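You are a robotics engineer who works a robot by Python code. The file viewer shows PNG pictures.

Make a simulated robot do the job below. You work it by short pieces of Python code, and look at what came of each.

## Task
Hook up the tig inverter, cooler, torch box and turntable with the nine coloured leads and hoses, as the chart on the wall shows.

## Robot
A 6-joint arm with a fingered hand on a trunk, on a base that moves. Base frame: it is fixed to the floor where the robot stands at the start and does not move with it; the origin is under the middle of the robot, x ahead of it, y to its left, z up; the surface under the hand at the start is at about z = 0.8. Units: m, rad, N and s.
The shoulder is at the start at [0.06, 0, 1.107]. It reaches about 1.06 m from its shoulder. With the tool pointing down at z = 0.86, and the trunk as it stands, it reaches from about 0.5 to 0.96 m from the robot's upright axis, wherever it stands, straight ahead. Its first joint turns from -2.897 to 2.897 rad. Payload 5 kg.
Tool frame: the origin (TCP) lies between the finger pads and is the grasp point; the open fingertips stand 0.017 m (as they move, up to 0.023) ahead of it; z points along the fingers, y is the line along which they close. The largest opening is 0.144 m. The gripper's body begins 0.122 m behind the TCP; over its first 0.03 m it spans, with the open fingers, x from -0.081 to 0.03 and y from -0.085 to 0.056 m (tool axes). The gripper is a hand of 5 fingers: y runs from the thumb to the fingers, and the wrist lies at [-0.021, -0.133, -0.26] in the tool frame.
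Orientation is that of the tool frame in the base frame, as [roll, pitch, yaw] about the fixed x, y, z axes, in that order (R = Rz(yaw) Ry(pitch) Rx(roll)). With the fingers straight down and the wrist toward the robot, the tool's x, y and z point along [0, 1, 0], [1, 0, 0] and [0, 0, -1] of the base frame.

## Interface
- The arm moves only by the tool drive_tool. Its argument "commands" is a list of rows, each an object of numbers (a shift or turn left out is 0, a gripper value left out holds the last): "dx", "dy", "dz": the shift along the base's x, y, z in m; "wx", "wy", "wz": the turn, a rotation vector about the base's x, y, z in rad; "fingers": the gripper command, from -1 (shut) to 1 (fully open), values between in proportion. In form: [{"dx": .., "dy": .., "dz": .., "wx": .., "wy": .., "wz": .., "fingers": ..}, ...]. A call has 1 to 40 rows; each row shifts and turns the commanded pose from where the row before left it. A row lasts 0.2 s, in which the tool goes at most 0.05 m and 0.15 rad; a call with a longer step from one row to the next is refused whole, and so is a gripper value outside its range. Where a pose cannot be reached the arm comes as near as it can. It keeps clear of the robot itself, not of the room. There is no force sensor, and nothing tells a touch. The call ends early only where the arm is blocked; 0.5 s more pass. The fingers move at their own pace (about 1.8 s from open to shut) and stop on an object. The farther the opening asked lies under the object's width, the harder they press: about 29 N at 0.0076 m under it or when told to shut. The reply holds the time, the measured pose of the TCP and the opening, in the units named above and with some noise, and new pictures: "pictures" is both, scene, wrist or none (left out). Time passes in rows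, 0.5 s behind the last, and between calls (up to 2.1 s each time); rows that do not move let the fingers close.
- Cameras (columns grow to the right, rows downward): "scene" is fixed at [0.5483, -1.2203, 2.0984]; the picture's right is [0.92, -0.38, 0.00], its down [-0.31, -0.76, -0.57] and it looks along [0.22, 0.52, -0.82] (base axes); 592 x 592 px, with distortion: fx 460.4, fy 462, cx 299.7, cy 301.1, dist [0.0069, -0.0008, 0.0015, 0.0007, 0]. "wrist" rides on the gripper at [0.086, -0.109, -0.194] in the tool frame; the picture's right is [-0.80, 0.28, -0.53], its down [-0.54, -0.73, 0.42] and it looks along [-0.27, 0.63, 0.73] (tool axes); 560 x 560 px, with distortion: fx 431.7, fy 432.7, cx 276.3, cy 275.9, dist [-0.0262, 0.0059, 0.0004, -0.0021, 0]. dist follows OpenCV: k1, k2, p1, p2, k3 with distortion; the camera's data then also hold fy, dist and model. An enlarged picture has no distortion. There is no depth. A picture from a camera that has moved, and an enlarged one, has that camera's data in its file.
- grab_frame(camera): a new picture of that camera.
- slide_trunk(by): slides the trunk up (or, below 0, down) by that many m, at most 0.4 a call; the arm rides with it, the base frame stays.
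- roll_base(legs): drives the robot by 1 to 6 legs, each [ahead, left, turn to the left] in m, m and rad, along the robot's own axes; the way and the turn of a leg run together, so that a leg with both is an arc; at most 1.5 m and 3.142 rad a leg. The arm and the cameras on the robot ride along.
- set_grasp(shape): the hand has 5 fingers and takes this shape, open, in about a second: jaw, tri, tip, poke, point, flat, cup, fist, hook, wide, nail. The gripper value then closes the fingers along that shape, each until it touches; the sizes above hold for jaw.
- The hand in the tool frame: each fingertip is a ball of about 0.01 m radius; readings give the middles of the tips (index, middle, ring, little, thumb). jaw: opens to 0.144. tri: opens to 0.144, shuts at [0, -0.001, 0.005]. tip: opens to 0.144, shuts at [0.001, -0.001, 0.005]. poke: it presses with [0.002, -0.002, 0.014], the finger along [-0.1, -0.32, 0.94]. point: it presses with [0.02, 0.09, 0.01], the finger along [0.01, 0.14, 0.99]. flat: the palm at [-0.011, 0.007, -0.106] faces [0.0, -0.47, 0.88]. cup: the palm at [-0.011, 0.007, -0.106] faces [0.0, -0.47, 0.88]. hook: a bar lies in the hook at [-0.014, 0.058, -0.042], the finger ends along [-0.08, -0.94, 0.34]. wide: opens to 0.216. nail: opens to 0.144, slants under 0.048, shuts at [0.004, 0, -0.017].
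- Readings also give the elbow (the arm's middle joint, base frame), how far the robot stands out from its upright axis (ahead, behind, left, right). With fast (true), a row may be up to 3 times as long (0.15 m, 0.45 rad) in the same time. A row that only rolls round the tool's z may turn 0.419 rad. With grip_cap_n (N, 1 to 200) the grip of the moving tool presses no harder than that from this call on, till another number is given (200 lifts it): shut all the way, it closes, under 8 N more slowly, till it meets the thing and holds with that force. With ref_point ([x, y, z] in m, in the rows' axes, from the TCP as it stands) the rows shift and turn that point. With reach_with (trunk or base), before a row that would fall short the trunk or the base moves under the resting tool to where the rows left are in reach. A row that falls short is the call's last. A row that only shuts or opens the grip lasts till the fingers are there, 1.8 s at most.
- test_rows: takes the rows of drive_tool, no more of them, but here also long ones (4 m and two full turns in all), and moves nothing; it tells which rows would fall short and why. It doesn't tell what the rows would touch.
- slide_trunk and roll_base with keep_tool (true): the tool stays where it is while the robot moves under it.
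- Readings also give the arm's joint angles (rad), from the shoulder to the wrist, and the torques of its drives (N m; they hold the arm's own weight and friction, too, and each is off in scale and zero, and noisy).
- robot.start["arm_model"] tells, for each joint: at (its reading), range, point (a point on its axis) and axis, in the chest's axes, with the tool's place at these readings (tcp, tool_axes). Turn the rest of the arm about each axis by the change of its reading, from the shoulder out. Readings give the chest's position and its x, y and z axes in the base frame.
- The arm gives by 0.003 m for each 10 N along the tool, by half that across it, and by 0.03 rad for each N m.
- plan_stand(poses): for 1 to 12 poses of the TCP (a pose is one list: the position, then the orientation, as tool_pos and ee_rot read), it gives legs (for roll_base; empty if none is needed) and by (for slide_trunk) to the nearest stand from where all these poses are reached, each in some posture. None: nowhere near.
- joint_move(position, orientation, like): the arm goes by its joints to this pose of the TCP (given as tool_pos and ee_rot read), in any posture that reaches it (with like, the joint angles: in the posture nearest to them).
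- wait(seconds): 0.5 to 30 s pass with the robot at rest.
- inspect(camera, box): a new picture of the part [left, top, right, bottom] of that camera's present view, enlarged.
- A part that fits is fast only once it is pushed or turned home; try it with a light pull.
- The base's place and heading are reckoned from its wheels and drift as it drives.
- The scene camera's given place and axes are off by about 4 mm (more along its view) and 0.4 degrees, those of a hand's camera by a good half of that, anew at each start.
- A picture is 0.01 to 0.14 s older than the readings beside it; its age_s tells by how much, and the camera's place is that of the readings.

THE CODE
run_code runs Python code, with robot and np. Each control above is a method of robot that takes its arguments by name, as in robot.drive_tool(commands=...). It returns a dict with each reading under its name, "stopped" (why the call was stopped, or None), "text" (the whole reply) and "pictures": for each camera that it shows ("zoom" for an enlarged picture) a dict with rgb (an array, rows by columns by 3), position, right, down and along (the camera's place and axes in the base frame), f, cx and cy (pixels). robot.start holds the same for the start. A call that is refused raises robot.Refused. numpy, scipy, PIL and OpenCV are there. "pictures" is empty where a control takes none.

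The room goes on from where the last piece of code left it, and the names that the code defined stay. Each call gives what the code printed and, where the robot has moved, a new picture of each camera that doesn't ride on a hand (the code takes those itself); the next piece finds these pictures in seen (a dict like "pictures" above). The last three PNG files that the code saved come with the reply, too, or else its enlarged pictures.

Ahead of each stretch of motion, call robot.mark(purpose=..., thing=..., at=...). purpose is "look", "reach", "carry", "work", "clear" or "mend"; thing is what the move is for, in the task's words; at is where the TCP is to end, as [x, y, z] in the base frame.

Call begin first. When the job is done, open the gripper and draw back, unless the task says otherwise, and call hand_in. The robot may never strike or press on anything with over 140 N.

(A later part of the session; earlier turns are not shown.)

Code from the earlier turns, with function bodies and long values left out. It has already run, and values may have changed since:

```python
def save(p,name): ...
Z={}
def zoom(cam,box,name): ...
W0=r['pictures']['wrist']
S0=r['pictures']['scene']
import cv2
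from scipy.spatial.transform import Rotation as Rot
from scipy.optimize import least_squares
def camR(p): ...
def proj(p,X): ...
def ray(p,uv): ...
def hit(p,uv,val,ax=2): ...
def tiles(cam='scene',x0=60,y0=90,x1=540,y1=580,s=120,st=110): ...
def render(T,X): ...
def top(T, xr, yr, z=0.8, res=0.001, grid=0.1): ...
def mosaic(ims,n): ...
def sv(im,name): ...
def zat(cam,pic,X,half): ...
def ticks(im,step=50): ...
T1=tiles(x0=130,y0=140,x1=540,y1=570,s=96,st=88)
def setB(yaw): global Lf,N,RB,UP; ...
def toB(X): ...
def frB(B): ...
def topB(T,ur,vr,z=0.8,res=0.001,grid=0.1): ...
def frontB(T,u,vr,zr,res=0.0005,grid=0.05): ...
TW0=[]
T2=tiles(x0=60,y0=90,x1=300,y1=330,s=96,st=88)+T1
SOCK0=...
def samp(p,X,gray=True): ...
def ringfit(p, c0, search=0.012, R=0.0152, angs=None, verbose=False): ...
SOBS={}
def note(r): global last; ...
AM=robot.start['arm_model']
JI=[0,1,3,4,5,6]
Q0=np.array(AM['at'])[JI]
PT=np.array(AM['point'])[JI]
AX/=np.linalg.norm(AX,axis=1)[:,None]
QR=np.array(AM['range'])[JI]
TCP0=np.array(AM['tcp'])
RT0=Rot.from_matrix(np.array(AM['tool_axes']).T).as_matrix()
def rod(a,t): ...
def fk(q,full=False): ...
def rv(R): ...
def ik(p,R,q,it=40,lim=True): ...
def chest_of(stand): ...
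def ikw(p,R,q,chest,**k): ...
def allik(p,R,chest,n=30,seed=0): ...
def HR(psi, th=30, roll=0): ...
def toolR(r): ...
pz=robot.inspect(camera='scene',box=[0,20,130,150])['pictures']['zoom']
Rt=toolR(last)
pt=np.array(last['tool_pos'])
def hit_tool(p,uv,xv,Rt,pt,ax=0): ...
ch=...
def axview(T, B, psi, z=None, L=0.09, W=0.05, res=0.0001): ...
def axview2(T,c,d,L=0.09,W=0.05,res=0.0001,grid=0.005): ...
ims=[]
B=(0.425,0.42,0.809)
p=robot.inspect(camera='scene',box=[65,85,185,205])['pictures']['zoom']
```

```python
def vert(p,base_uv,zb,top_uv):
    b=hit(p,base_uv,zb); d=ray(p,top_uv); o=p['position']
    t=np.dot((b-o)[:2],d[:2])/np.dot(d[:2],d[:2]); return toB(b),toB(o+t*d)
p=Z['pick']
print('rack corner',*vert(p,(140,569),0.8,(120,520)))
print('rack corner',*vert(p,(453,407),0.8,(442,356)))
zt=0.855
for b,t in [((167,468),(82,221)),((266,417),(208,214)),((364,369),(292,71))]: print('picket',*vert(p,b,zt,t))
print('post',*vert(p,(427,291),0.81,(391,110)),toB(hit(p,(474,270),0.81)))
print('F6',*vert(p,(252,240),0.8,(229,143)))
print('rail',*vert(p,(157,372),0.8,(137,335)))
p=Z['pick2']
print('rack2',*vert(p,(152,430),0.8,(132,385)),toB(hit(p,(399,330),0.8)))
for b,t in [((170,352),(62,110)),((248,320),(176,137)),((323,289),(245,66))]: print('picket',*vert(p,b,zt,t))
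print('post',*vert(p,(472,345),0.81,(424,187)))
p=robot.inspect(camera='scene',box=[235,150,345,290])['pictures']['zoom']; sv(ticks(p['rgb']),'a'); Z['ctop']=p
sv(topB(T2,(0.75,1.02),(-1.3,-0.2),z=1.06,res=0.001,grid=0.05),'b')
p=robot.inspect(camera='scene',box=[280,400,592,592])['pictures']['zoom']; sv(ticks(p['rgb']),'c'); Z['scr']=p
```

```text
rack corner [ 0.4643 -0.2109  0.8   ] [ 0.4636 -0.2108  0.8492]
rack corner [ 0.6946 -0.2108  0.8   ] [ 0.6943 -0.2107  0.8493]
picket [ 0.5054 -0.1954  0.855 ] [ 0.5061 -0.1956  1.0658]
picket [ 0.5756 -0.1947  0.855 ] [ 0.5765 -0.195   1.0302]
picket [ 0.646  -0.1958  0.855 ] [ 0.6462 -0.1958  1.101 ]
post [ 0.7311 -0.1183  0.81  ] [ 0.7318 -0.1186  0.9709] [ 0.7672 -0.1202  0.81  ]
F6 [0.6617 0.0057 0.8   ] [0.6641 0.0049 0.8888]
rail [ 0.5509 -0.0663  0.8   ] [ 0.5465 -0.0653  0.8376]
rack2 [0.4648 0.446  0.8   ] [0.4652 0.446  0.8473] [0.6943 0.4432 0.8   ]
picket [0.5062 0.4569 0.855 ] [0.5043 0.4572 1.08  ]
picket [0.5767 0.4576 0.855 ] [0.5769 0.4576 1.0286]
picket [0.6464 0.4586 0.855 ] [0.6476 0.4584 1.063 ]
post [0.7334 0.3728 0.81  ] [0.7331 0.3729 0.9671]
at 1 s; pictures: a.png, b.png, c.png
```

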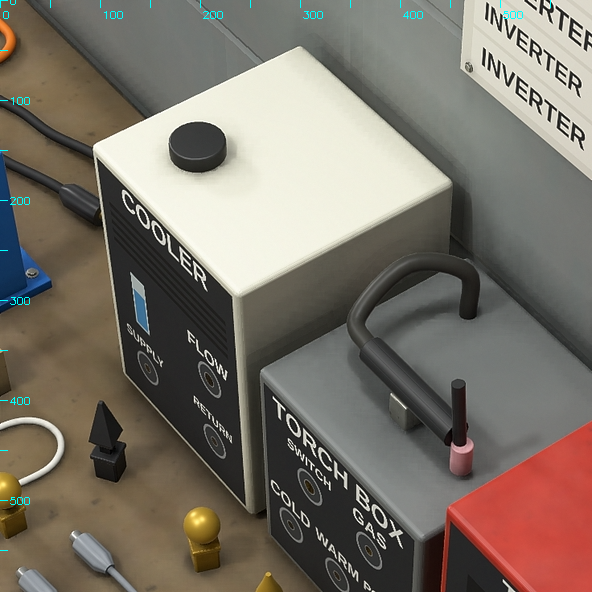

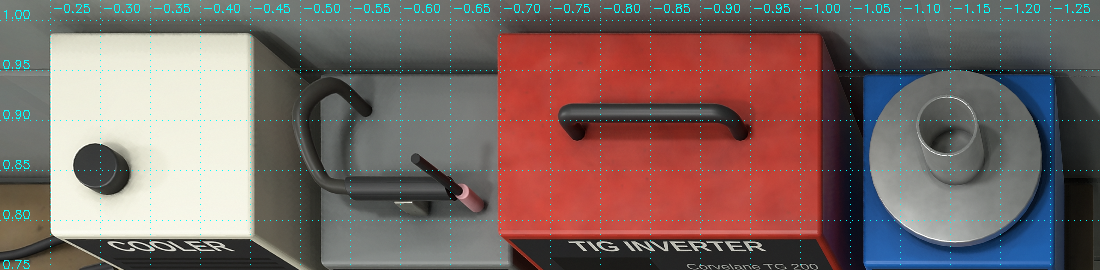

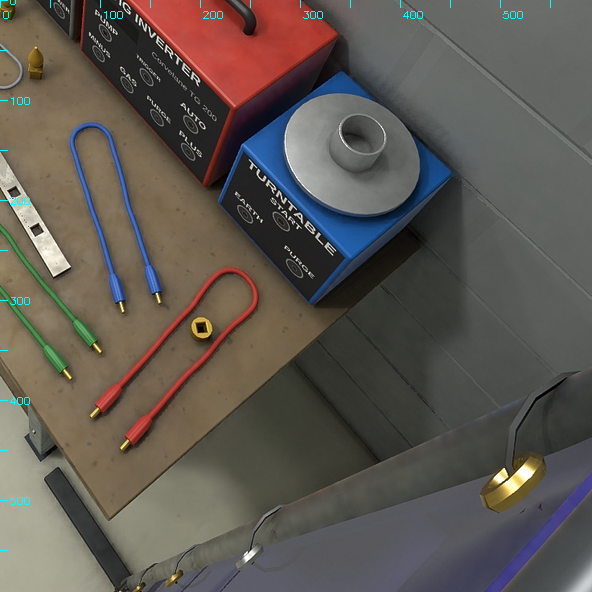

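```python
p=Z['scr']; print('foot',toB(hit(p,(52,470),0.03)),toB(hit(p,(122,588),0.03)),'leg',toB(hit(p,(42,450),0.0)))
# world = bench coordinates as the scene camera gives them;  odom = Rz(dyaw) world + (du,dv,dz)
D=np.array([-0.007,-0.003,0.0,0.0])
def RD(D_=None):
    D_=D if D_ is None else D_; return Rot.from_euler('z',D_[3]).as_matrix()
def w2o(B,D_=None):
    D_=D if D_ is None else D_; return frB(np.asarray(B,float)@RD(D_).T+D_[:3])
def o2w(X,D_=None):
    D_=D if D_ is None else D_; return (toB(X)-D_[:3])@RD(D_)
def Rw2o(R): return RB@RD()@R      # R in world(bench) axes
def Ro2w(R): return RD().T@RB.T@R
def HW(psi,th=30,roll=0): return RB.T@HR(psi,th,roll)
def angles(Rw):
    M=Rw@np.diag([1,-1,-1.]); a=Rot.from_matrix(M).as_euler('ZXY',degrees=True); return np.array([a[0],-a[2],a[1]])
BOX={'bench':[0.375,0.985,-1.285,2.5,0.75,0.80],'wall':[0.985,1.2,-2,2.5,0,2.5],
'cooler':[0.785,0.985,-0.452,-0.25,0.8,1.06],'cap':[0.825,0.875,-0.33,-0.275,1.06,1.08],'tbox':[0.785,0.985,-0.677,-0.475,0.8,1.0],'torch':[0.815,0.96,-0.66,-0.49,1.0,1.10],
'inv':[0.785,0.985,-1.021,-0.698,0.8,1.06],'handle':[0.875,0.9,-0.945,-0.765,1.06,1.11],'turn':[0.785,0.985,-1.25,-1.05,0.8,1.04],'pipe':[0.85,0.92,-1.19,-1.11,1.0,1.10],
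'rack':[0.464,0.695,-0.211,-0.168,0.8,0.85],'pk1':[0.498,0.514,-0.2,-0.182,0.8,1.07],'pk2':[0.568,0.584,-0.2,-0.182,0.8,1.035],'pk3':[0.638,0.654,-0.2,-0.182,0.8,1.105],
'rack2':[0.464,0.695,0.444,0.487,0.8,0.85],'pk4':[0.498,0.514,0.454,0.472,0.8,1.105],'pk5':[0.568,0.584,0.454,0.472,0.8,1.035],'pk6':[0.638,0.654,0.454,0.472,0.8,1.07],
'post1':[0.731,0.768,-0.12,-0.083,0.8,0.972],'post2':[0.731,0.768,0.372,0.409,0.8,0.972],'jig':[0.71,0.79,-0.13,0.41,0.8,0.822],'rail':[0.53,0.565,-0.07,0.35,0.8,0.84],
'screen':[-1.5,0.55,-1.6,-1.40,0,2.0],'wallrack':[0.93,0.99,-0.15,0.45,1.08,1.45]}
FIN={'F1':[0.719,-0.339,0.8,0.088],'F2':[0.728,-0.468,0.8,0.06],'F3':[0.729,-0.563,0.8,0.075],'F4':[0.696,-0.692,0.8,0.075],'F5':[0.617,-0.341,0.8,0.06],'F6':[0.662,0.005,0.8,0.088]}
CAPS={}   # further capsules: name -> (a,b,r)
def hand_sph(g):
    h=g/2
    L={'itip':(0,h+0.01,0.005,0.0103),'iDIP':(0.001,0.7*h+0.022,-0.018,0.011),'iPIP':(0.003,0.042+0.3*h,-0.053,0.012),'iPP':(0.006,0.047+0.15*h,-0.085,0.013),'iMCP':(0.01,0.05,-0.115,0.017),
    'ttip':(0,-h-0.01,0.004,0.0103),'tIP':(0,-0.02-0.75*h,-0.024,0.012),'tPP':(0,-0.03-0.5*h,-0.048,0.013),'tMCP':(0,-0.038-0.28*h,-0.072,0.016),'tbase':(0.006,-0.048,-0.11,0.026),
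    'mPIP':(-0.015,0.052,-0.036,0.012),'rPIP':(-0.038,0.04,-0.043,0.012),'lPIP':(-0.06,0.027,-0.057,0.012),'mDIP':(-0.014,0.018,-0.045,0.011),'rDIP':(-0.037,0.008,-0.055,0.011),'lDIP':(-0.056,0.002,-0.066,0.011),
    'mtip':(-0.0134,-0.005,-0.06,0.011),'rtip':(-0.036,-0.011,-0.072,0.011),'ltip':(-0.052,-0.012,-0.081,0.011),'mPP':(-0.015,0.052,-0.075,0.013),'rPP':(-0.039,0.042,-0.08,0.013),'lPP':(-0.062,0.028,-0.085,0.013),
    'p1':(0.002,0.025,-0.135,0.03),'p2':(-0.052,0.02,-0.125,0.03),'p3':(0.0,-0.045,-0.15,0.032),'p4':(-0.05,-0.04,-0.15,0.032),'cuff':(-0.021,-0.082,-0.192,0.042),'cuff2':(-0.021,-0.108,-0.227,0.05),'wrist':(-0.021,-0.133,-0.26,0.065),'cam':(0.086,-0.109,-0.194,0.03)}
    return list(L.keys()),np.array(list(L.values()))
def clear(P,Rr,names,skip=()):
    out={}
    for k,b in BOX.items():
        if k in skip: continue
        lo=np.array(b[0::2]); hi=np.array(b[1::2]); d=np.maximum(lo-P,P-hi)
        dist=np.linalg.norm(np.maximum(d,0),axis=1)+np.minimum(d.max(1),0)-Rr
        if k=='bench': dist=np.where([n in('itip','ttip') for n in names],1,dist)
        i=dist.argmin(); out[k]=(dist[i],names[i])
    C=dict(CAPS)
    for k,f in FIN.items(): C[k]=(np.array([f[0],f[1],f[2]+0.01]),np.array([f[0],f[1],f[2]+f[3]-0.012]),0.015)
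    for k,(a,b,r) in C.items():
        if k in skip: continue
        a=np.array(a);b=np.array(b); t=np.clip((P-a)@(b-a)/((b-a)@(b-a)),0,1); dist=np.linalg.norm(P-a-t[:,None]*(b-a),axis=1)-r-Rr; i=dist.argmin(); out[k]=(dist[i],names[i])
    return out
def body(k,q=None,chest=None):
    Rw=HW(*k[3:6]); names,S=hand_sph(k[6]); P=S[:,:3]@Rw.T+k[:3]; Rr=S[:,3]
    if q is not None:
        _,_,Pj,_=fk(q,True); Pw=o2w(Pj@chest[1].T+chest[0])
        ex=[Pw[4]+t*(Pw[2]-Pw[4]) for t in np.linspace(0.12,1,7)]+[Pw[1]+t*(Pw[2]-Pw[1]) for t in (0.3,0.6)]
        P=np.vstack([P,ex]); Rr=np.r_[Rr,[0.06]*9]; names=names+['fore']*7+['upper']*2
    return P,Rr,names
def cur_chest(r=None):
    r=r or last; A=np.array(r['chest axes']).T; U,_,Vt=np.linalg.svd(A); return np.array(r['chest position']),U@Vt
def cur_q(r=None): return np.array((r or last)['joint angles'])[JI]
def wchest(u,v,z,hd=0): return w2o([u,v,z]),Rw2o(Rot.from_euler('z',hd,degrees=True).as_matrix())
def check(K,q=None,chest=None,skip=(),show=True,thr=0.03):
    q=cur_q() if q is None else np.array(q); chest=chest or cur_chest(); Q=[];E=[];best={}
    for i,k in enumerate(K):
        q,e,s=ikw(w2o(k[:3]),Rw2o(HW(*k[3:6])),q,chest); Q.append(q);E.append(e)
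        for n,(d,w) in clear(*body(k,q,chest),skip=skip).items():
            if n not in best or d<best[n][0]: best[n]=(d,w,i)
    Q=np.array(Q);E=np.array(E); dq=np.abs(np.diff(Q,axis=0)).max() if len(Q)>1 else 0
    if show:
        print('rows',len(K)-1,'ikerr %.4f@%d'%(E.max(),E.argmax()),'dqmax %.2f'%dq,'qmin',Q.min(0).round(2),'qmax',Q.max(0).round(2),'qend',Q[-1].round(2))
        print('   near:',', '.join('%s %.3f(%s@%d)'%(n,*b) for n,b in sorted(best.items(),key=lambda x:x[1][0]) if b[0]<thr))
    return Q,E,best
def spline(keys,blend=0.35,vmax=0.044,wmax=0.13,acc=0.25,vend=0.12):
    # keys: [u,v,z,psi,th,roll,gap,(speed in m per row on the way to this key),(blend)]; returns one pose per row
    Kk=np.array([k[:7] for k in keys],float); n=len(Kk)
    sp=[(k[7] if len(k)>7 and k[7] else vmax) for k in keys]; bl=[(k[8] if len(k)>8 else blend) for k in keys]
    pts=[Kk[0]]; caps=[sp[1]]
    def cost(a,b): return max(np.linalg.norm(b[:3]-a[:3])/vmax,np.linalg.norm(rv(HW(*b[3:6])@HW(*a[3:6]).T))/wmax,1e-6)
    Ls=[cost(Kk[i],Kk[i+1]) for i in range(n-1)]
    for i in range(1,n):
        if i<n-1 and bl[i]>0:
            m=bl[i]*min(Ls[i-1],Ls[i])*1.4
            a=Kk[i]+(Kk[i-1]-Kk[i])*min(m/Ls[i-1],0.5); b=Kk[i]+(Kk[i+1]-Kk[i])*min(m/Ls[i],0.5)
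        else: a=b=Kk[i]
        s=pts[-1]
        for t in np.linspace(0,1,25)[1:]: pts.append(s+(a-s)*t); caps.append(sp[i])
        if i<n-1 and bl[i]>0:
            for t in np.linspace(0,1,17)[1:]: pts.append((1-t)**2*a+2*t*(1-t)*Kk[i]+t*t*b); caps.append(sp[i] if t<0.5 else sp[i+1])
    pts=np.array(pts); caps=np.array(caps)
    Rs=Rot.from_matrix([HW(*k[3:6]) for k in pts]); dw=(Rs[1:]*Rs[:-1].inv()).magnitude(); dp=np.linalg.norm(np.diff(pts[:,:3],axis=0),axis=1)
    ds=np.maximum(np.maximum(dp/vmax,dw/wmax),1e-7); vel=np.r_[vend,np.minimum(1,np.maximum(caps[1:]/vmax,0.01))]; vel[-1]=min(vel[-1],vend); vel[0]=min(vel[1],0.2)
    for i in range(1,len(vel)): vel[i]=min(vel[i],np.sqrt(vel[i-1]**2+2*acc*ds[i-1]))
    for i in range(len(vel)-2,-1,-1): vel[i]=min(vel[i],np.sqrt(vel[i+1]**2+2*acc*ds[i]))
    t=np.r_[0,np.cumsum(ds/((vel[1:]+vel[:-1])/2))]; nr=max(1,int(np.ceil(t[-1]))); tt=np.linspace(0,t[-1],nr+1)
    return np.stack([np.interp(tt,t,pts[:,j]) for j in range(7)],1)
print(angles(HW(40,25,10)), angles(Ro2w(toolR(last))), o2w(last['tool_pos']))
for nm,psi,th in [('F5',90,30),('F5',60,30),('F1',30,30),('F1',60,30),('F2',45,30),('F2',20,25),('F3',45,30),('F3',20,25),('F4',45,30),('F4',20,25)]:
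    f=FIN[nm]; k=np.array([f[0],f[1],0.845,psi,th,0,0.05]); print(nm,psi,th)
    ch=wchest(0.03,-0.5,0.95); S=[q for q,s in allik(w2o(k[:3]),Rw2o(HW(*k[3:6])),ch,n=12) if q[4]>0]
    check([k],S[0],ch,skip=(nm,))
```

```text
foot [ 0.4174 -1.1262  0.03  ] [ 0.4036 -1.3749  0.03  ] leg [ 0.4258 -1.0796  0.    ]
[40. 25. 10.] [76.0172 -0.2292 -0.034 ] [0.4522 0.2508 1.1822]
F5 90 30
rows 0 ikerr 0.0000@0 dqmax 0.00 qmin [-0.03  0.06  2.23  1.16  0.47 -1.01] qmax [-0.03  0.06  2.23  1.16  0.47 -1.01] qend [-0.03  0.06  2.23  1.16  0.47 -1.01]
   near: 
F5 60 30
rows 0 ikerr 0.0000@0 dqmax 0.00 qmin [-0.28 -0.05  2.36 -1.36  0.19  2.18] qmax [-0.28 -0.05  2.36 -1.36  0.19  2.18] qend [-0.28 -0.05  2.36 -1.36  0.19  2.18]
   near: 
F1 30 30
rows 0 ikerr 0.0000@0 dqmax 0.00 qmin [-0.44  0.27  1.96 -1.33  0.79  2.3 ] qmax [-0.44  0.27  1.96 -1.33  0.79  2.3 ] qend [-0.44  0.27  1.96 -1.33  0.79  2.3 ]
   near: pk3 0.026(cam@0), F5 0.030(ltip@0)
F1 60 30
rows 0 ikerr 0.0000@0 dqmax 0.00 qmin [-0.22  0.2   2.06 -0.99  0.17  1.78] qmax [-0.22  0.2   2.06 -0.99  0.17  1.78] qend [-0.22  0.2   2.06 -0.99  0.17  1.78]
   near: cooler 0.023(iPIP@0), F2 0.028(lPIP@0)
F2 45 30
rows 0 ikerr 0.0000@0 dqmax 0.00 qmin [-0.05  0.17  2.09 -1.19  0.23  2.01] qmax [-0.05  0.17  2.09 -1.19  0.23  2.01] qend [-0.05  0.17  2.09 -1.19  0.23  2.01]
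   near: F3 0.003(rPIP@0), tbox 0.020(itip@0)
F2 20 25
rows 0 ikerr 0.0000@0 dqmax 0.00 qmin [-0.24  0.26  1.94 -1.24  0.84  2.11] qmax [-0.24  0.26  1.94 -1.24  0.84  2.11] qend [-0.24  0.26  1.94 -1.24  0.84  2.11]
   near: F3 0.012(mPIP@0)
F3 45 30
rows 0 ikerr 0.0000@0 dqmax 0.00 qmin [ 0.16  0.19  2.07 -0.37  0.09  1.11] qmax [ 0.16  0.19  2.07 -0.37  0.09  1.11] qend [ 0.16  0.19  2.07 -0.37  0.09  1.11]
   near: tbox 0.019(itip@0), F4 0.022(lPP@0)
F3 20 25
rows 0 ikerr 0.0000@0 dqmax 0.00 qmin [-0.04  0.23  1.98 -1.21  0.67  2.03] qmax [-0.04  0.23  1.98 -1.21  0.67  2.03] qend [-0.04  0.23  1.98 -1.21  0.67  2.03]
   near: 
F4 45 30
rows 0 ikerr 0.0000@0 dqmax 0.00 qmin [ 0.46  0.21  2.05  1.03  0.24 -0.56] qmax [ 0.46  0.21  2.05  1.03  0.24 -0.56] qend [ 0.46  0.21  2.05  1.03  0.24 -0.56]
   near: 
F4 20 25
rows 0 ikerr 0.0000@0 dqmax 0.00 qmin [ 0.24  0.18  2.04 -1.11  0.44  1.87] qmax [ 0.24  0.18  2.04 -1.11  0.44  1.87] qend [ 0.24  0.18  2.04 -1.11  0.44  1.87]
   near:
at 1 s; pictures: none, as the robot has not moved
```

```python
def g2f(g): return float(np.clip(g/0.07-1,-1,1))
CM={'p':np.array(last['tool_pos']),'R':toolR(last),'g':0.14,'psi':76.}
def sync(gain=1.0):
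    CM['p']=CM['p']+gain*(np.array(last['tool_pos'])-CM['p'])
    CM['R']=Rot.from_rotvec(gain*rv(toolR(last)@CM['R'].T)).as_matrix()@CM['R']
def here():
    a=angles(Ro2w(CM['R'])); a[0]+=360*np.round((CM['psi']-a[0])/360); return list(np.r_[o2w(CM['p']),a,CM['g']])
def rows_of(K,fing=None):
    rows=[]; p=w2o(K[0][:3]); R=Rw2o(HW(*K[0][3:6]))
    for k in K[1:]:
        p2=w2o(k[:3]); R2=Rw2o(HW(*k[3:6])); d=p2-p; w=rv(R2@R.T)
        row=dict(dx=d[0],dy=d[1],dz=d[2],wx=w[0],wy=w[1],wz=w[2]); row={a:round(float(b),6) for a,b in row.items()}
        if fing is None: row['fingers']=round(g2f(k[6]),4)
        elif fing!='hold': row['fingers']=fing
        rows.append(row); p,R=p2,R2
    return rows
def status(r):
    a=angles(Ro2w(toolR(r)))
    print('t',r['time'],'stopped',r['stopped'],'tcp',o2w(r['tool_pos']).round(4),'ang',a.round(1),'gap',r['finger_gap'],'q',cur_q(r).round(2),'tq',np.array(r['joint torques'])[JI],'chest',o2w(r['chest position']).round(3))
def run(K,purpose,thing,fing=None,gain=0.5,**kw):
    rows=rows_of(K,fing); robot.mark(purpose=purpose,thing=thing,at=[round(float(x),3) for x in w2o(K[-1][:3])])
    n=len(rows); nc=(n+39)//40; sz=(n+nc-1)//nc
    for i in range(0,n,sz):
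        r=note(robot.drive_tool(commands=rows[i:i+sz],**kw))
        if r['stopped'] or 'short' in r['text'] or 'blocked' in r['text']:
            print('!!!',r['text']); sync(1.0); CM['psi']=K[min(i+sz,n)][3]; status(r); raise RuntimeError('stopped')
    k=K[-1]; CM['p']=w2o(k[:3]); CM['R']=Rw2o(HW(*k[3:6])); CM['psi']=k[3]
    if fing is None: CM['g']=k[6]
    err=toB(np.array(r['tool_pos'])-CM['p'])*1000; ew=np.degrees(toB(rv(toolR(r)@CM['R'].T)))
    sync(gain); status(r); print('   err mm',err.round(1),'deg',ew.round(2)); return r
def base_leg(u,v,hd=0):
    x,y,h=last['robot x, y, heading']; tg=w2o([u,v,0])[:2]; h2=np.radians(13.88+hd)+D[3]; ph=h2-h
    d=Rot.from_euler('z',-h-ph/2).as_matrix()[:2,:2]@(tg-[x,y])
    if abs(ph)>1e-3: d*=(ph/2)/np.sin(ph/2)
    return [round(float(d[0]),4),round(float(d[1]),4),round(float(ph),4)]
STAND=0
def roll(legs,purpose,thing,at,**kw):
    global STAND
    robot.mark(purpose=purpose,thing=thing,at=[round(float(x),3) for x in w2o(at)])
    r=note(robot.roll_base(legs=legs,**kw)); STAND+=1; sync(1.0); status(r); print(r['robot x, y, heading']); return r
def trunk(by,purpose,thing,**kw):
    at=CM['p']+([0,0,0] if kw.get('keep_tool') else [0,0,by])
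    robot.mark(purpose=purpose,thing=thing,at=[round(float(x),3) for x in at])
    r=note(robot.slide_trunk(by=by,**kw)); sync(1.0); status(r); return r
leg=base_leg(0.04,-0.55); print(leg)
r=roll([leg],'reach','finial in front of the sockets',[0.413,-0.203,1.18]); print(r['text'])
```

```text
[0.0995, -0.5485, 0.2463]
t 4.2 stopped None tcp [ 0.4142 -0.2084  1.182 ] ang [89.8 -0.1 -0. ] gap 0.1399 q [-1.07 -0.23  1.93 -1.    1.37  0.85] tq [ -0.25 -12.55 -17.4   -2.12  -1.2    0.02] chest [ 0.04  -0.553  1.106]
[0.1653, -0.5311, 0.238]
time: 4.2
tool_pos: [0.446, -0.1075, 1.182]
ee_rot: [3.141, 0.002, 1.81]
finger_gap: 0.1399
shape: tip
fingertips: [[0.0001, 0.0753, 0.0053], [-0.0129, -0.0046, -0.0668], [-0.0351, -0.0101, -0.0779], [-0.0509, -0.012, -0.0873], [-0.0003, -0.0835, 0.0029]]
joint angles: [-1.066, -0.227, 0.0, 1.934, -1.002, 1.374, 0.848]
joint torques: [-0.25, -12.55, 1.02, -17.4, -2.12, -1.2, 0.02]
elbow: [0.2131, -0.5603, 1.4624]
trunk travel left (down, up): [-0.516, 0.074]
robot x, y, heading: [0.1653, -0.5311, 0.238]
stands out: [0.462, 0.319, 0.452, 0.319]
chest position: [0.1655, -0.5316, 1.1065]
chest axes: [[0.9716, 0.2367, -0.0001], [-0.2367, 0.9716, -0.0013], [-0.0003, 0.0013, 1.0]]
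at 4 s; pictures: scene
```

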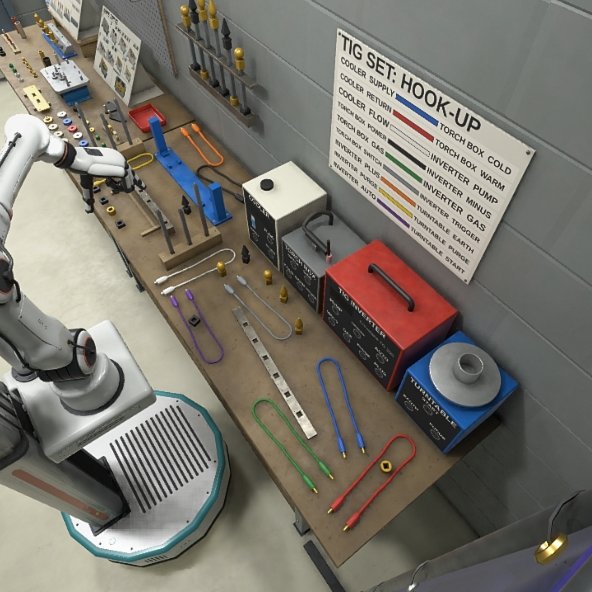

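```python
VIEWS=[]
def wtiles(s=140,st=105):
    T=[]
    for y in range(0,560-s+1,st):
        for x in range(0,560-s+1,st): T.append(robot.inspect(camera='wrist',box=[x,y,x+s,y+s])['pictures']['zoom'])
    return T
def wview(name=None,tl=True):
    w=robot.grab_frame(camera='wrist')['pictures']['wrist']
    V=dict(w=w,T=wtiles() if tl else [],stand=STAND,p=np.array(last['tool_pos']),R=toolR(last),t=last['time'],cm=(CM['p'].copy(),CM['R'].copy())); VIEWS.append(V)
    if name: sv(ticks(w['rgb']),name)
    return V
VIEWS.append(dict(w=W0,T=TW0,stand=0,p=np.array(robot.start['tool_pos']),R=toolR(robot.start),t=0))
V=wview('a')
for V in VIEWS: print(V['R'].T@(V['w']['position']-V['p']), V['R'].T@camR(V['w'])[:,2], V['R'].T@camR(V['w'])[:,0])
sv(robot.inspect(camera='scene',box=[0,100,170,270])['pictures']['zoom']['rgb'],'b')
K=spline([here(),[0.53,-0.45,1.17,55,15,0,0.1],[0.64,-0.69,1.11,12,32,0,0.06]])
Q,E,b=check(K,thr=0.1)
ch=cur_chest(); ch2=(ch[0]-[0,0,0.16],ch[1])
K2=spline([K[-1]-[0,0,0.16,0,0,0,0],[0.696,-0.692,0.9,12,32,0,0.055],[0.696,-0.692,0.845,12,32,0,0.055]]); Q2,_,_=check(K2,Q[-1],ch2,skip=['F4'],thr=0.06)
K3=spline([K2[-1],[0.696,-0.692,0.93,12,32,0,0.03],[0.72,-0.85,1.16,12,32,0,0.03],[0.825,-0.93,1.15,12,32,0,0.03],[0.825,-0.93,1.105,12,32,0,0.03]]); Q3,_,_=check(K3,Q2[-1],ch2,skip=['F4'],thr=0.06)
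```

```text
[ 0.0867 -0.1093 -0.1924] [-0.2668  0.6258  0.7329] [-0.7968  0.2845 -0.533 ]
[ 0.0856 -0.1089 -0.1936] [-0.2684  0.6262  0.732 ] [-0.7961  0.2837 -0.5345]
rows 16 ikerr 0.0000@5 dqmax 0.15 qmin [-1.07 -0.45  1.93 -1.07  0.7   0.85] qmax [ 0.1  -0.18  2.24 -0.8   1.37  1.89] qend [ 0.1  -0.18  2.2  -1.07  0.7   1.89]
   near: pk1 0.097(itip@0)
rows 6 ikerr 0.0000@4 dqmax 0.13 qmin [ 0.09 -0.18  2.13 -1.43  0.56  1.89] qmax [ 0.1   0.12  2.2  -1.07  0.7   2.39] qend [ 0.09  0.12  2.16 -1.43  0.56  2.39]
   near: bench 0.049(rPIP@6)
rows 15 ikerr 0.0000@3 dqmax 0.20 qmin [ 0.09 -0.02  0.85 -1.43  0.56  0.83] qmax [ 0.47  0.54  2.16 -0.54  1.13  2.39] qend [ 0.47  0.51  0.97 -0.54  1.02  0.89]
   near: inv 0.030(itip@15), handle 0.033(itip@15), bench 0.049(rPIP@0)
at 4 s; pictures: a.png, b.png
```

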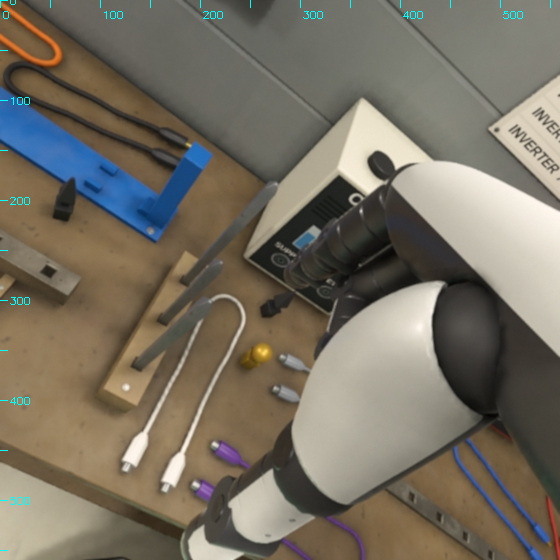

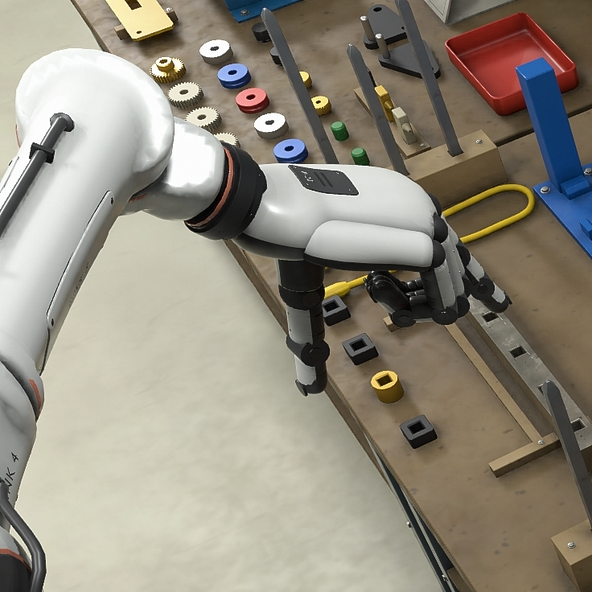

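```python
r=run(K,'reach','finial in front of the sockets'); print(r['fingertips'])
V=wview('a')
r=trunk(-0.16,'reach','finial in front of the sockets')
V=wview('b')
```

```text
t 7.9 stopped None tcp [ 0.6404 -0.6915  1.1096] ang [12.  32.1  0.3] gap 0.0602 q [ 0.11 -0.18  2.2  -1.06  0.69  1.88] tq [ -0.21 -14.33 -17.31  -1.62  -1.1   -0.13] chest [ 0.041 -0.555  1.107]
   err mm [ 0.4 -1.5 -0.4] deg [ 0.33 -0.02  0.05]
[[0.0011, 0.0392, 0.0041], [-0.013, -0.0061, -0.0677], [-0.0346, -0.0101, -0.0799], [-0.0514, -0.012, -0.0875], [0.0008, -0.0404, 0.0042]]
t 10.4 stopped None tcp [ 0.6412 -0.6904  0.9507] ang [12.2 32.2  0.1] gap 0.0616 q [ 0.11 -0.18  2.2  -1.07  0.69  1.89] tq [  0.15 -13.54 -16.9   -1.77  -1.25  -0.08] chest [ 0.041 -0.555  0.948]
at 10 s; pictures: scene, a.png, b.png
```

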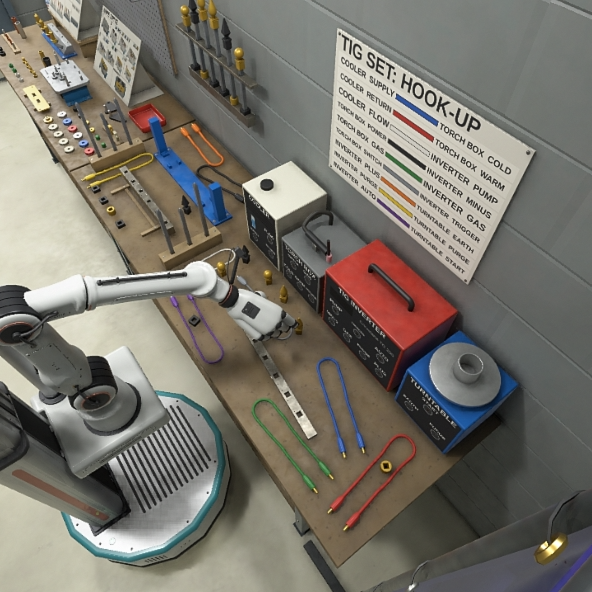

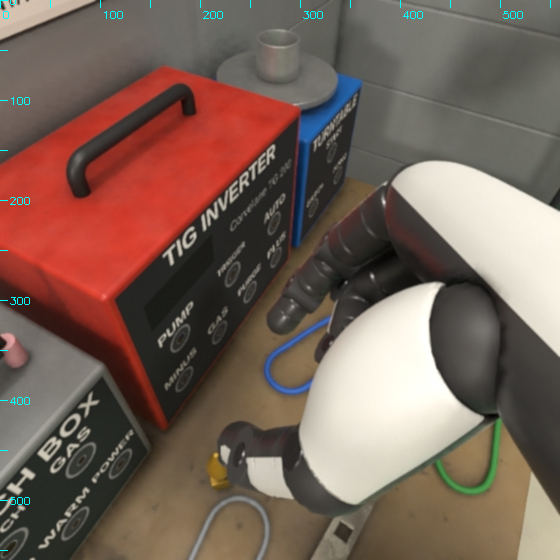

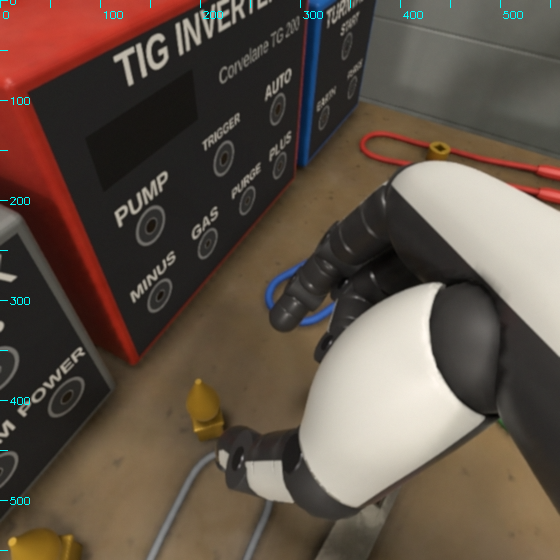

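```python
sv(robot.inspect(camera='scene',box=[190,230,310,350])['pictures']['zoom']['rgb'],'a')
SK=list(SOCK0); SW={k:toB(SOBS[k]) for k in SK}
SUV={k:proj(S0,SOBS[k]) for k in SK}
def besttile(T,X):
    m=[]
    for p in T:
        u,v=proj(p,X); h=p['rgb'].shape[0]; m.append(min(u,v,h-u,h-v) if np.dot(X-p['position'],p['along'])>0 else -1e9)
    i=int(np.argmax(m)); return T[i],m[i]
def find_rings(V,show=False,search=0.014,fresh=False):
    # ring centres in a wrist view (pixels of the plain picture)
    V['rings']={}; w=V['w']
    for k in SK:
        X=w2o(SW[k]); 
        if np.dot(X-w['position'],w['along'])<0.05: continue
        u,v=proj(w,X); d=X-w['position']; dist=np.linalg.norm(d)
        if not(15<u<545 and 15<v<545) or d@N/dist<0.12 or np.dot(d/dist,w['along'])<0.7: continue
        if fresh: p=zat('wrist',w,X,int(max(30,432*0.03/dist)))
        else: p,m=besttile(V['T'],X)
        try: c,r,okf,sd,sc=ringfit(p,toB(X),search=search)
        except Exception as e: continue
        good=okf>0.55 and sd<0.25 and abs(r-0.015)<0.0007 and sc>12
        if show: print(k,((c-toB(X))*1000).round(1),round(r,5),round(okf,2),round(sd,3),round(sc,1),good)
        if good: V['rings'][k]=proj(w,frB(c))
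    return V['rings']
for V in VIEWS[2:]: find_rings(V,True); print()
```

```text
t_warm [ 0.  -3.9  0.6] 0.01506 1.0 0.04 40.0 True
t_power [ 0.  -4.4  0.4] 0.01509 1.0 0.049 40.0 True
t_gas [ 0.  -4.4  1.1] 0.0151 1.0 0.054 40.0 True
i_minus [ 0.  -5.6  0. ] 0.01508 1.0 0.037 40.0 True
i_gas [ 0.  -6.4 -0.2] 0.01512 1.0 0.053 39.5 True
i_purge [ 0.  -7.1 -0.4] 0.01512 1.0 0.06 40.0 True
i_plus [ 0.  -8.2 -0.6] 0.01512 1.0 0.064 39.3 True
i_pump [ 0.  -5.7  0.7] 0.01514 1.0 0.041 40.0 True
i_trigger [ 0.  -7.1  0.5] 0.01515 1.0 0.044 40.0 True
i_auto [ 0.  -8.6  0.2] 0.01517 1.0 0.056 39.5 True
u_earth [  0.  -10.5  -1.1] 0.01512 1.0 0.081 30.4 True
u_purge [  0.  -12.5  -1.4] 0.01511 1.0 0.11 26.0 True
u_start [  0.  -11.9  -0.3] 0.01512 1.0 0.081 32.1 True

t_power [ 0.  -4.   3.6] 0.01516 1.0 0.039 40.0 True
i_minus [ 0.  -5.5  3.3] 0.01516 1.0 0.027 40.0 True
i_gas [ 0.  -6.5  3.2] 0.0152 1.0 0.046 40.0 True
i_purge [ 0.  -7.5  3. ] 0.01521 1.0 0.056 40.0 True
i_plus [ 0.  -8.9  2.8] 0.01522 1.0 0.06 40.0 True
i_pump [ 0.  -5.8  4.3] 0.01523 0.81 0.067 32.4 True
i_trigger [ 0.  -7.5  4.1] 0.01524 1.0 0.043 40.0 True
i_auto [ 0.  -9.4  4. ] 0.01526 1.0 0.053 40.0 True
u_earth [  0.  -11.7   2.5] 0.01524 1.0 0.077 39.2 True
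u_purge [  0.  -14.2   2.2] 0.01523 1.0 0.083 34.6 True
u_start [  0.  -13.5   3.8] 0.01524 1.0 0.069 39.5 True
at 10 s; pictures: a.png
```

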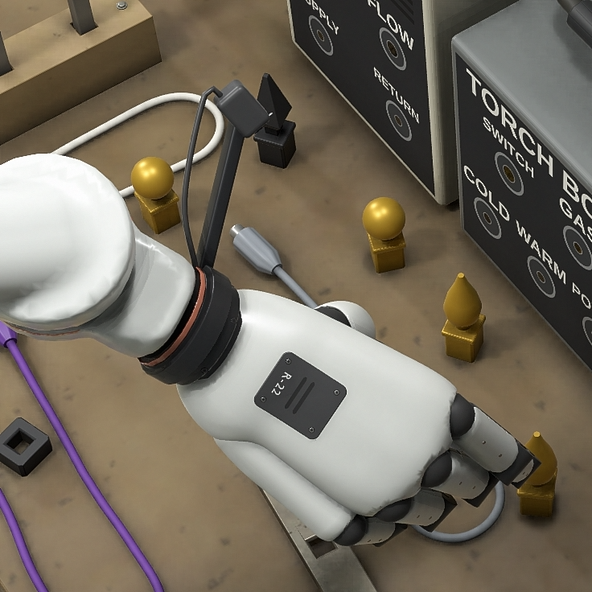

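```python
def mount():
    P=np.mean([V['R'].T@(V['w']['position']-V['p']) for V in VIEWS],0)
    R=Rot.from_matrix([V['R'].T@camR(V['w']) for V in VIEWS]).mean().as_matrix(); return P,R
def Rv(w): return Rot.from_rotvec(w).as_matrix()
def toolpose(V,M):
    # mean of the two independent readings of the tool's pose
    Rc=camR(V['w'])@M[1].T; R=Rv(0.5*rv(Rc@V['R'].T))@V['R']; pc=V['w']['position']-R@M[0]
    return (V['p']+pc)/2,R
def mkcam(p,pos,R):
    q=dict(p); q['position']=np.array(pos); q['right'],q['down'],q['along']=R[:,0],R[:,1],R[:,2]; return q
CAL=dict(sc=np.zeros(6),he=np.zeros(6),D={},vn={})
SPOS=toB(S0['position']); SROT=RB.T@camR(S0)
def scam(p,x=None):
    x=CAL['sc'] if x is None else x; return mkcam(p,SPOS+x[:3],Rv(x[3:])@SROT)      # scene picture with its place in world coordinates
def wpose(V,M,he,Ds,vn):
    p,R=toolpose(V,M); p=p+vn[:3]; R=Rv(vn[3:])@R
    pw=o2w(p,Ds); Rw=RD(Ds).T@RB.T@R
    return pw,Rw,pw+Rw@(M[0]+he[:3]),Rw@Rv(he[3:])@M[1]
SW0={k:v.copy() for k,v in SW.items()}
def BA(show=True):
    global D,MNT
    M=MNT=mount(); Vs=[i for i,V in enumerate(VIEWS) if len(V.get('rings',{}))>=2]; St=sorted({VIEWS[i]['stand'] for i in Vs})
    def unpack(x):
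        sc,he=x[:6],x[6:12]; sv_=x[12:30]; zr=x[30:32]; o=32; Ds={}
        for s in St: Ds[s]=np.array([x[o],x[o+1],0,x[o+2]]); o+=3
        vn={i:x[o+6*j:o+6*j+6] for j,i in enumerate(Vs)}
        S={k:np.array([0.785,SW0[k][1]+sv_[j],SW0['i_gas'][2]+0.0758*SOCK0[k][1]+zr[SOCK0[k][1]]]) for j,k in enumerate(SK)}
        return sc,he,S,Ds,vn
    def res(x):
        sc,he,S,Ds,vn=unpack(x); out=[sc[:3]/0.01,sc[3:]/0.007,he[:3]/0.0022,he[3:]/0.0035,x[12:30]/0.02]
        out.append(((proj(scam(S0,sc),np.array([S[k] for k in SK]))-np.array([SUV[k] for k in SK]))/0.03).ravel())
        for s in St: out.append(Ds[s]/[0.05,0.05,1,0.05])
        for i in Vs:
            V=VIEWS[i]; _,_,pc,Rc=wpose(V,M,he,Ds[V['stand']],vn[i]); ks=list(V['rings'])
            out+= [vn[i][:3]/0.0005,vn[i][3:]/0.0015,((proj(mkcam(V['w'],pc,Rc),np.array([S[k] for k in ks]))-np.array([V['rings'][k] for k in ks]))/0.12).ravel()]
        return np.concatenate(out)
    x=np.zeros(32+3*len(St)+6*len(Vs)); x[:6]=CAL['sc']; x[6:12]=CAL['he']
    for j,s in enumerate(St): x[32+3*j:35+3*j]=CAL['D'].get(s,D)[[0,1,3]]
    s=least_squares(res,x,x_scale=0.001,loss='soft_l1',f_scale=2.5,max_nfev=25)
    sc,he,S,Ds,vn=unpack(s.x); CAL.update(sc=sc,he=he,vn=vn); CAL['D'].update(Ds); SW.update(S)
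    if STAND in Ds: D=Ds[STAND].copy()
    sd=np.sqrt(np.diag(np.linalg.inv(s.jac.T@s.jac)))
    if show:
        print('rms',np.sqrt(np.mean(s.fun**2)).round(2),'views',len(Vs),'scene',(sc*1000).round(1),'\nhe',(he*1000).round(1),'+-',(sd[6:12]*1000).round(1),'D',(D*1000).round(1),'rows',S['i_gas'][2].round(4),S['i_pump'][2].round(4),'+-',sd[30].round(4),'span',(S['c_supply'][1]-S['u_purge'][1]).round(4))
    return s
s=BA()
for i in CAL['vn']: print((CAL['vn'][i]*1000).round(2))
print({k:v.round(4)[1] for k,v in SW.items()})
```

```text
rms 0.29 views 2 scene [10.9  5.3 -6.8  0.9  2.5  0.6] 
he [ 0.2 -0.  -0.2  1.5 -2.1  1. ] +- [2.2 2.2 2.2 2.1 1.7 3.1] D [-10.   -0.8   0.   -2.6] rows 0.8582 0.9334 +- 0.0029 span 0.8878
[ 0.21  0.26  0.3   0.23 -0.42  0.73]
[-0.21 -0.26 -0.28 -0.08  0.93 -0.74]
{'c_supply': np.float64(-0.3072), 'c_return': np.float64(-0.4078), 'c_flow': np.float64(-0.4078), 't_cold': np.float64(-0.5161), 't_warm': np.float64(-0.5783), 't_power': np.float64(-0.6405), 't_switch': np.float64(-0.5432), 't_gas': np.float64(-0.6185), 'i_minus': np.float64(-0.7486), 'i_gas': np.float64(-0.822), 'i_purge': np.float64(-0.8963), 'i_plus': np.float64(-0.9695), 'i_pump': np.float64(-0.7588), 'i_trigger': np.float64(-0.8591), 'i_auto': np.float64(-0.9594), 'u_earth': np.float64(-1.0946), 'u_purge': np.float64(-1.1951), 'u_start': np.float64(-1.145)}
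at 10 s; pictures: none, as the robot has not moved
```

```python
ZT=0.808
def wT(V,T=None):
    i=[j for j,x in enumerate(VIEWS) if x is V][0]
    _,_,pc,Rc=wpose(V,MNT,CAL['he'],CAL['D'].get(V['stand'],D),CAL['vn'].get(i,np.zeros(6)))
    return [mkcam(p,pc,Rc) for p in (T if T is not None else V['T'])]
def sT(T): return [scam(p) for p in T]
def grid_top(ur,vr,z,res):
    us=np.arange(ur[1],ur[0],-res); vs=np.arange(vr[1],vr[0],-res)
    return np.stack(np.broadcast_arrays(us[:,None],vs[None,:],np.array(z)),-1)
def topW(T,ur,vr,z,res=0.001,grid=0.1):
    im=render(T,grid_top(ur,vr,z,res)).copy()
    if grid:
        for g in np.arange(np.ceil(ur[0]/grid)*grid,ur[1],grid):
            v=int(round((ur[1]-g)/res)); cv2.putText(im,'%.2f'%g,(2,v-2),0,0.4,(0,255,255),1); im[v:v+1,::6]=(0,255,255)
        for g in np.arange(np.ceil(vr[0]/grid)*grid,vr[1],grid):
            u=int(round((vr[1]-g)/res)); cv2.putText(im,'%.2f'%g,(u+2,12),0,0.4,(0,255,255),1); im[::6,u:u+1]=(0,255,255)
    return im
def tmask(im):
    f=cv2.GaussianBlur(im.astype(np.float32),(0,0),1.5); r,g,b=f[...,0],f[...,1],f[...,2]
    m=(r>55)&(r<185)&(r/(g+1)>1.07)&(r/(g+1)<1.36)&(g/(b+1)>1.08)&(g/(b+1)<1.65)
    return cv2.erode(m.astype(np.uint8),np.ones((9,9),np.uint8))>0
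def hp(im):
    g=np.log(im.astype(np.float32).mean(2)+5); return cv2.GaussianBlur(g,(0,0),1.3)-cv2.GaussianBlur(g,(0,0),5)
def match_table(V,TS,ur=(0.38,0.97),vr=None,srch=0.014,res=0.0006):
    TW=wT(V); c=TW[0]['position']; vr=vr or (c[1]-0.45,c[1]+0.45); X=grid_top(ur,vr,ZT,res)
    a=render(TW,X); b=render(sT(TS),X); ma,mb=tmask(a),tmask(b); ha,hb=hp(a),hp(b); h=22; s=int(srch/res); out=[]
    for i in range(h+s,a.shape[0]-h-s,30):
        for j in range(h+s,a.shape[1]-h-s,30):
            if not ma[i-h:i+h+1,j-h:j+h+1].all() or np.linalg.norm(X[i,j]-c)>0.75: continue
            m=cv2.matchTemplate(hb[i-h-s:i+h+s+1,j-h-s:j+h+s+1],ha[i-h:i+h+1,j-h:j+h+1],cv2.TM_CCOEFF_NORMED); y,x=np.unravel_index(m.argmax(),m.shape)
            if m.max()<0.7 or min(x,y)==0 or max(x,y)==2*s: continue
            ii,jj=i+y-s,j+x-s
            if not mb[ii-h:ii+h+1,jj-h:jj+h+1].all(): continue
            cy=m[y-1,x]-2*m[y,x]+m[y+1,x]; cx=m[y,x-1]-2*m[y,x]+m[y,x+1]
            if max(cx,cy)>-0.02: continue
            dy=y-s+0.5*(m[y-1,x]-m[y+1,x])/cy; dx=x-s+0.5*(m[y,x-1]-m[y,x+1])/cx
            out.append(np.r_[X[i,j],X[i,j]-res*np.array([dy,dx,0])])
    out=np.array(out)
    if len(out)<4: V['tab']=None; print('few',len(out)); return
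    d=out[:,3:5]-out[:,:2]; med=np.median(d,0); out=out[np.linalg.norm(d-med,axis=1)<0.006]
    if len(out)>25: out=out[np.random.default_rng(0).choice(len(out),25,replace=False)]
    V['tab']=(proj(wT(V,[V['w']])[0],out[:,:3]),proj(scam(S0),out[:,3:])); print('matches',len(d),len(out),'median',(med*1000).round(1))
CAL['D'][0]=CAL['D'][1].copy()
for V in VIEWS: match_table(V,T2,srch=0.02)
def BA(show=True):
    global D,MNT,ZT
    M=MNT=mount(); Vs=[i for i,V in enumerate(VIEWS) if len(V.get('rings',{}))>=2 or V.get('tab') is not None]; St=sorted({VIEWS[i]['stand'] for i in Vs})
    def unpack(x):
        sc,he=x[:6],x[6:12]; sv_=x[12:30]; zr=x[30:33]; o=33; Ds={}
        for s in St: Ds[s]=np.array([x[o],x[o+1],0,x[o+2]]); o+=3
        vn={i:x[o+6*j:o+6*j+6] for j,i in enumerate(Vs)}
        S={k:np.array([0.785,SW0[k][1]+sv_[j],0.855+0.0755*SOCK0[k][1]+zr[SOCK0[k][1]]]) for j,k in enumerate(SK)}
        return sc,he,S,Ds,vn,0.805+zr[2]
    TP={i:toolpose(VIEWS[i],M) for i in Vs}
    def res(x):
        sc,he,S,Ds,vn,zt=unpack(x); out=[sc[:3]/0.012,sc[3:]/0.007,he[:3]/0.0022,he[3:]/0.0035,x[12:30]/0.02]; cs=scam(S0,sc); Rh=Rv(he[3:])@M[1]
        out.append(((proj(cs,np.array([S[k] for k in SK]))-np.array([SUV[k] for k in SK]))/0.03).ravel())
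        for s in St: out.append(Ds[s]/[0.05,0.05,1,0.05])
        for i in Vs:
            V=VIEWS[i]; Dv=Ds[V['stand']]; Rw=RD(Dv).T@RB.T@Rv(vn[i][3:])@TP[i][1]; cw=mkcam(V['w'],o2w(TP[i][0]+vn[i][:3],Dv)+Rw@(M[0]+he[:3]),Rw@Rh); ks=list(V.get('rings',{}))
            out+= [vn[i][:3]/0.0005,vn[i][3:]/0.0015]
            if ks: out.append(((proj(cw,np.array([S[k] for k in ks]))-np.array([V['rings'][k] for k in ks]))/0.12).ravel())
            if V.get('tab') is not None: out.append(((hit(cw,V['tab'][0],zt)-hit(cs,V['tab'][1],zt))[:,:2]/0.0004).ravel())
        return np.concatenate(out)
    x=np.zeros(33+3*len(St)+6*len(Vs)); x[:6]=CAL['sc']; x[6:12]=CAL['he']; x[12:30]=[SW[k][1]-SW0[k][1] for k in SK]; x[30:33]=[SW['i_gas'][2]-0.855,SW['i_pump'][2]-0.9305,ZT-0.805]
    for j,s in enumerate(St): x[33+3*j:36+3*j]=CAL['D'].get(s,D)[[0,1,3]]
    for j,i in enumerate(Vs): x[33+3*len(St)+6*j:][:6]=CAL['vn'].get(i,np.zeros(6))
    s=least_squares(res,x,x_scale=0.001,loss='soft_l1',f_scale=2.0,max_nfev=25)
    sc,he,S,Ds,vn,ZT=unpack(s.x); CAL.update(sc=sc,he=he,vn=vn); CAL['D'].update(Ds); SW.update(S)
    if STAND in Ds: D=Ds[STAND].copy()
    sd=np.sqrt(np.diag(np.linalg.inv(s.jac.T@s.jac)))
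    if show:
        print('rms',np.sqrt(np.mean(s.fun**2)).round(2),'views',len(Vs),'scene',(sc*1000).round(1),'\nhe',(he*1000).round(1),'+-',(sd[6:12]*1000).round(1),'D',(D*1000).round(1),'rows',S['i_gas'][2].round(4),S['i_pump'][2].round(4),'ZT',round(ZT,4),'+-',sd[32].round(4),'span',(S['c_supply'][1]-S['u_purge'][1]).round(4))
    return s
s=BA(); print(CAL['D'])
for i in CAL['vn']: print((CAL['vn'][i]*1000).round(2))
```

```text
matches 75 25 median [ 4.5 -8.3]
matches 33 25 median [ 1.  -3.8]
matches 12 12 median [-1.4 -7.2]
matches 15 15 median [ 0.2 -8.4]
rms 0.45 views 4 scene [ 13.7   8.6 -10.6   0.6   2.4   0.5] 
he [ 1.   1.6 -0.6  1.3 -2.2  0.8] +- [1.1 1.3 2.1 1.3 1.  2.2] D [-10.3  -1.4   0.   -2.6] rows 0.861 0.9358 ZT 0.8014 +- 0.0022 span 0.8829
{1: array([-0.0103, -0.0014,  0.    , -0.0026]), 0: array([-0.0122, -0.0017,  0.    ,  0.0008])}
[ 0.    0.    0.01 -0.15 -0.2   0.  ]
[-0.04  0.08  0.08 -0.    0.01  0.08]
[ 0.22  0.21 -0.17  0.48 -0.37  0.79]
[-0.18 -0.3   0.1   0.01  0.98 -0.76]
at 10 s; pictures: none, as the robot has not moved
```

```python
def szoom(B,half=16):
    u,v=proj(scam(S0),np.array(B,float)); u=min(max(u,half),592-half); v=min(max(v,half),592-half)
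    return scam(robot.inspect(camera='scene',box=[int(round(u-half)),int(round(v-half)),int(round(u+half)),int(round(v+half))])['pictures']['zoom'])
def wzoom(V,B,half=45):
    u,v=proj(wT(V,[V['w']])[0],np.array(B,float)); u=min(max(u,half),560-half); v=min(max(v,half),560-half)
    return wT(V,[robot.inspect(camera='wrist',box=[int(round(u-half)),int(round(v-half)),int(round(u+half)),int(round(v+half))])['pictures']['zoom']])[0]
def tri(obs):
    A=np.zeros((3,3)); b=np.zeros(3)
    for p,uv in obs:
        d=ray(p,uv); M=np.eye(3)-np.outer(d,d); A+=M; b+=M@p['position']
    X=np.linalg.solve(A,b); return X,[float(np.linalg.norm(np.cross(ray(p,uv),X-p['position'])).round(4)) for p,uv in obs]
V=VIEWS[-1]
pa=wzoom(V,[0.70,-0.692,0.835]); pb=szoom([0.70,-0.692,0.835]); pc=szoom([0.733,-0.563,0.835]); pd=szoom([0.733,-0.468,0.83])
pe=besttile(sT(T1),np.array([0.722,-0.339,0.84]))[0]; pf=szoom([0.62,-0.341,0.83])
sv(mosaic([ticks(p['rgb']) for p in (pa,pb,pc,pd)],2),'a'); sv(mosaic([ticks(p['rgb']) for p in (pe,pf)],2),'b')
```

```text
at 10 s; pictures: a.png, b.png
```

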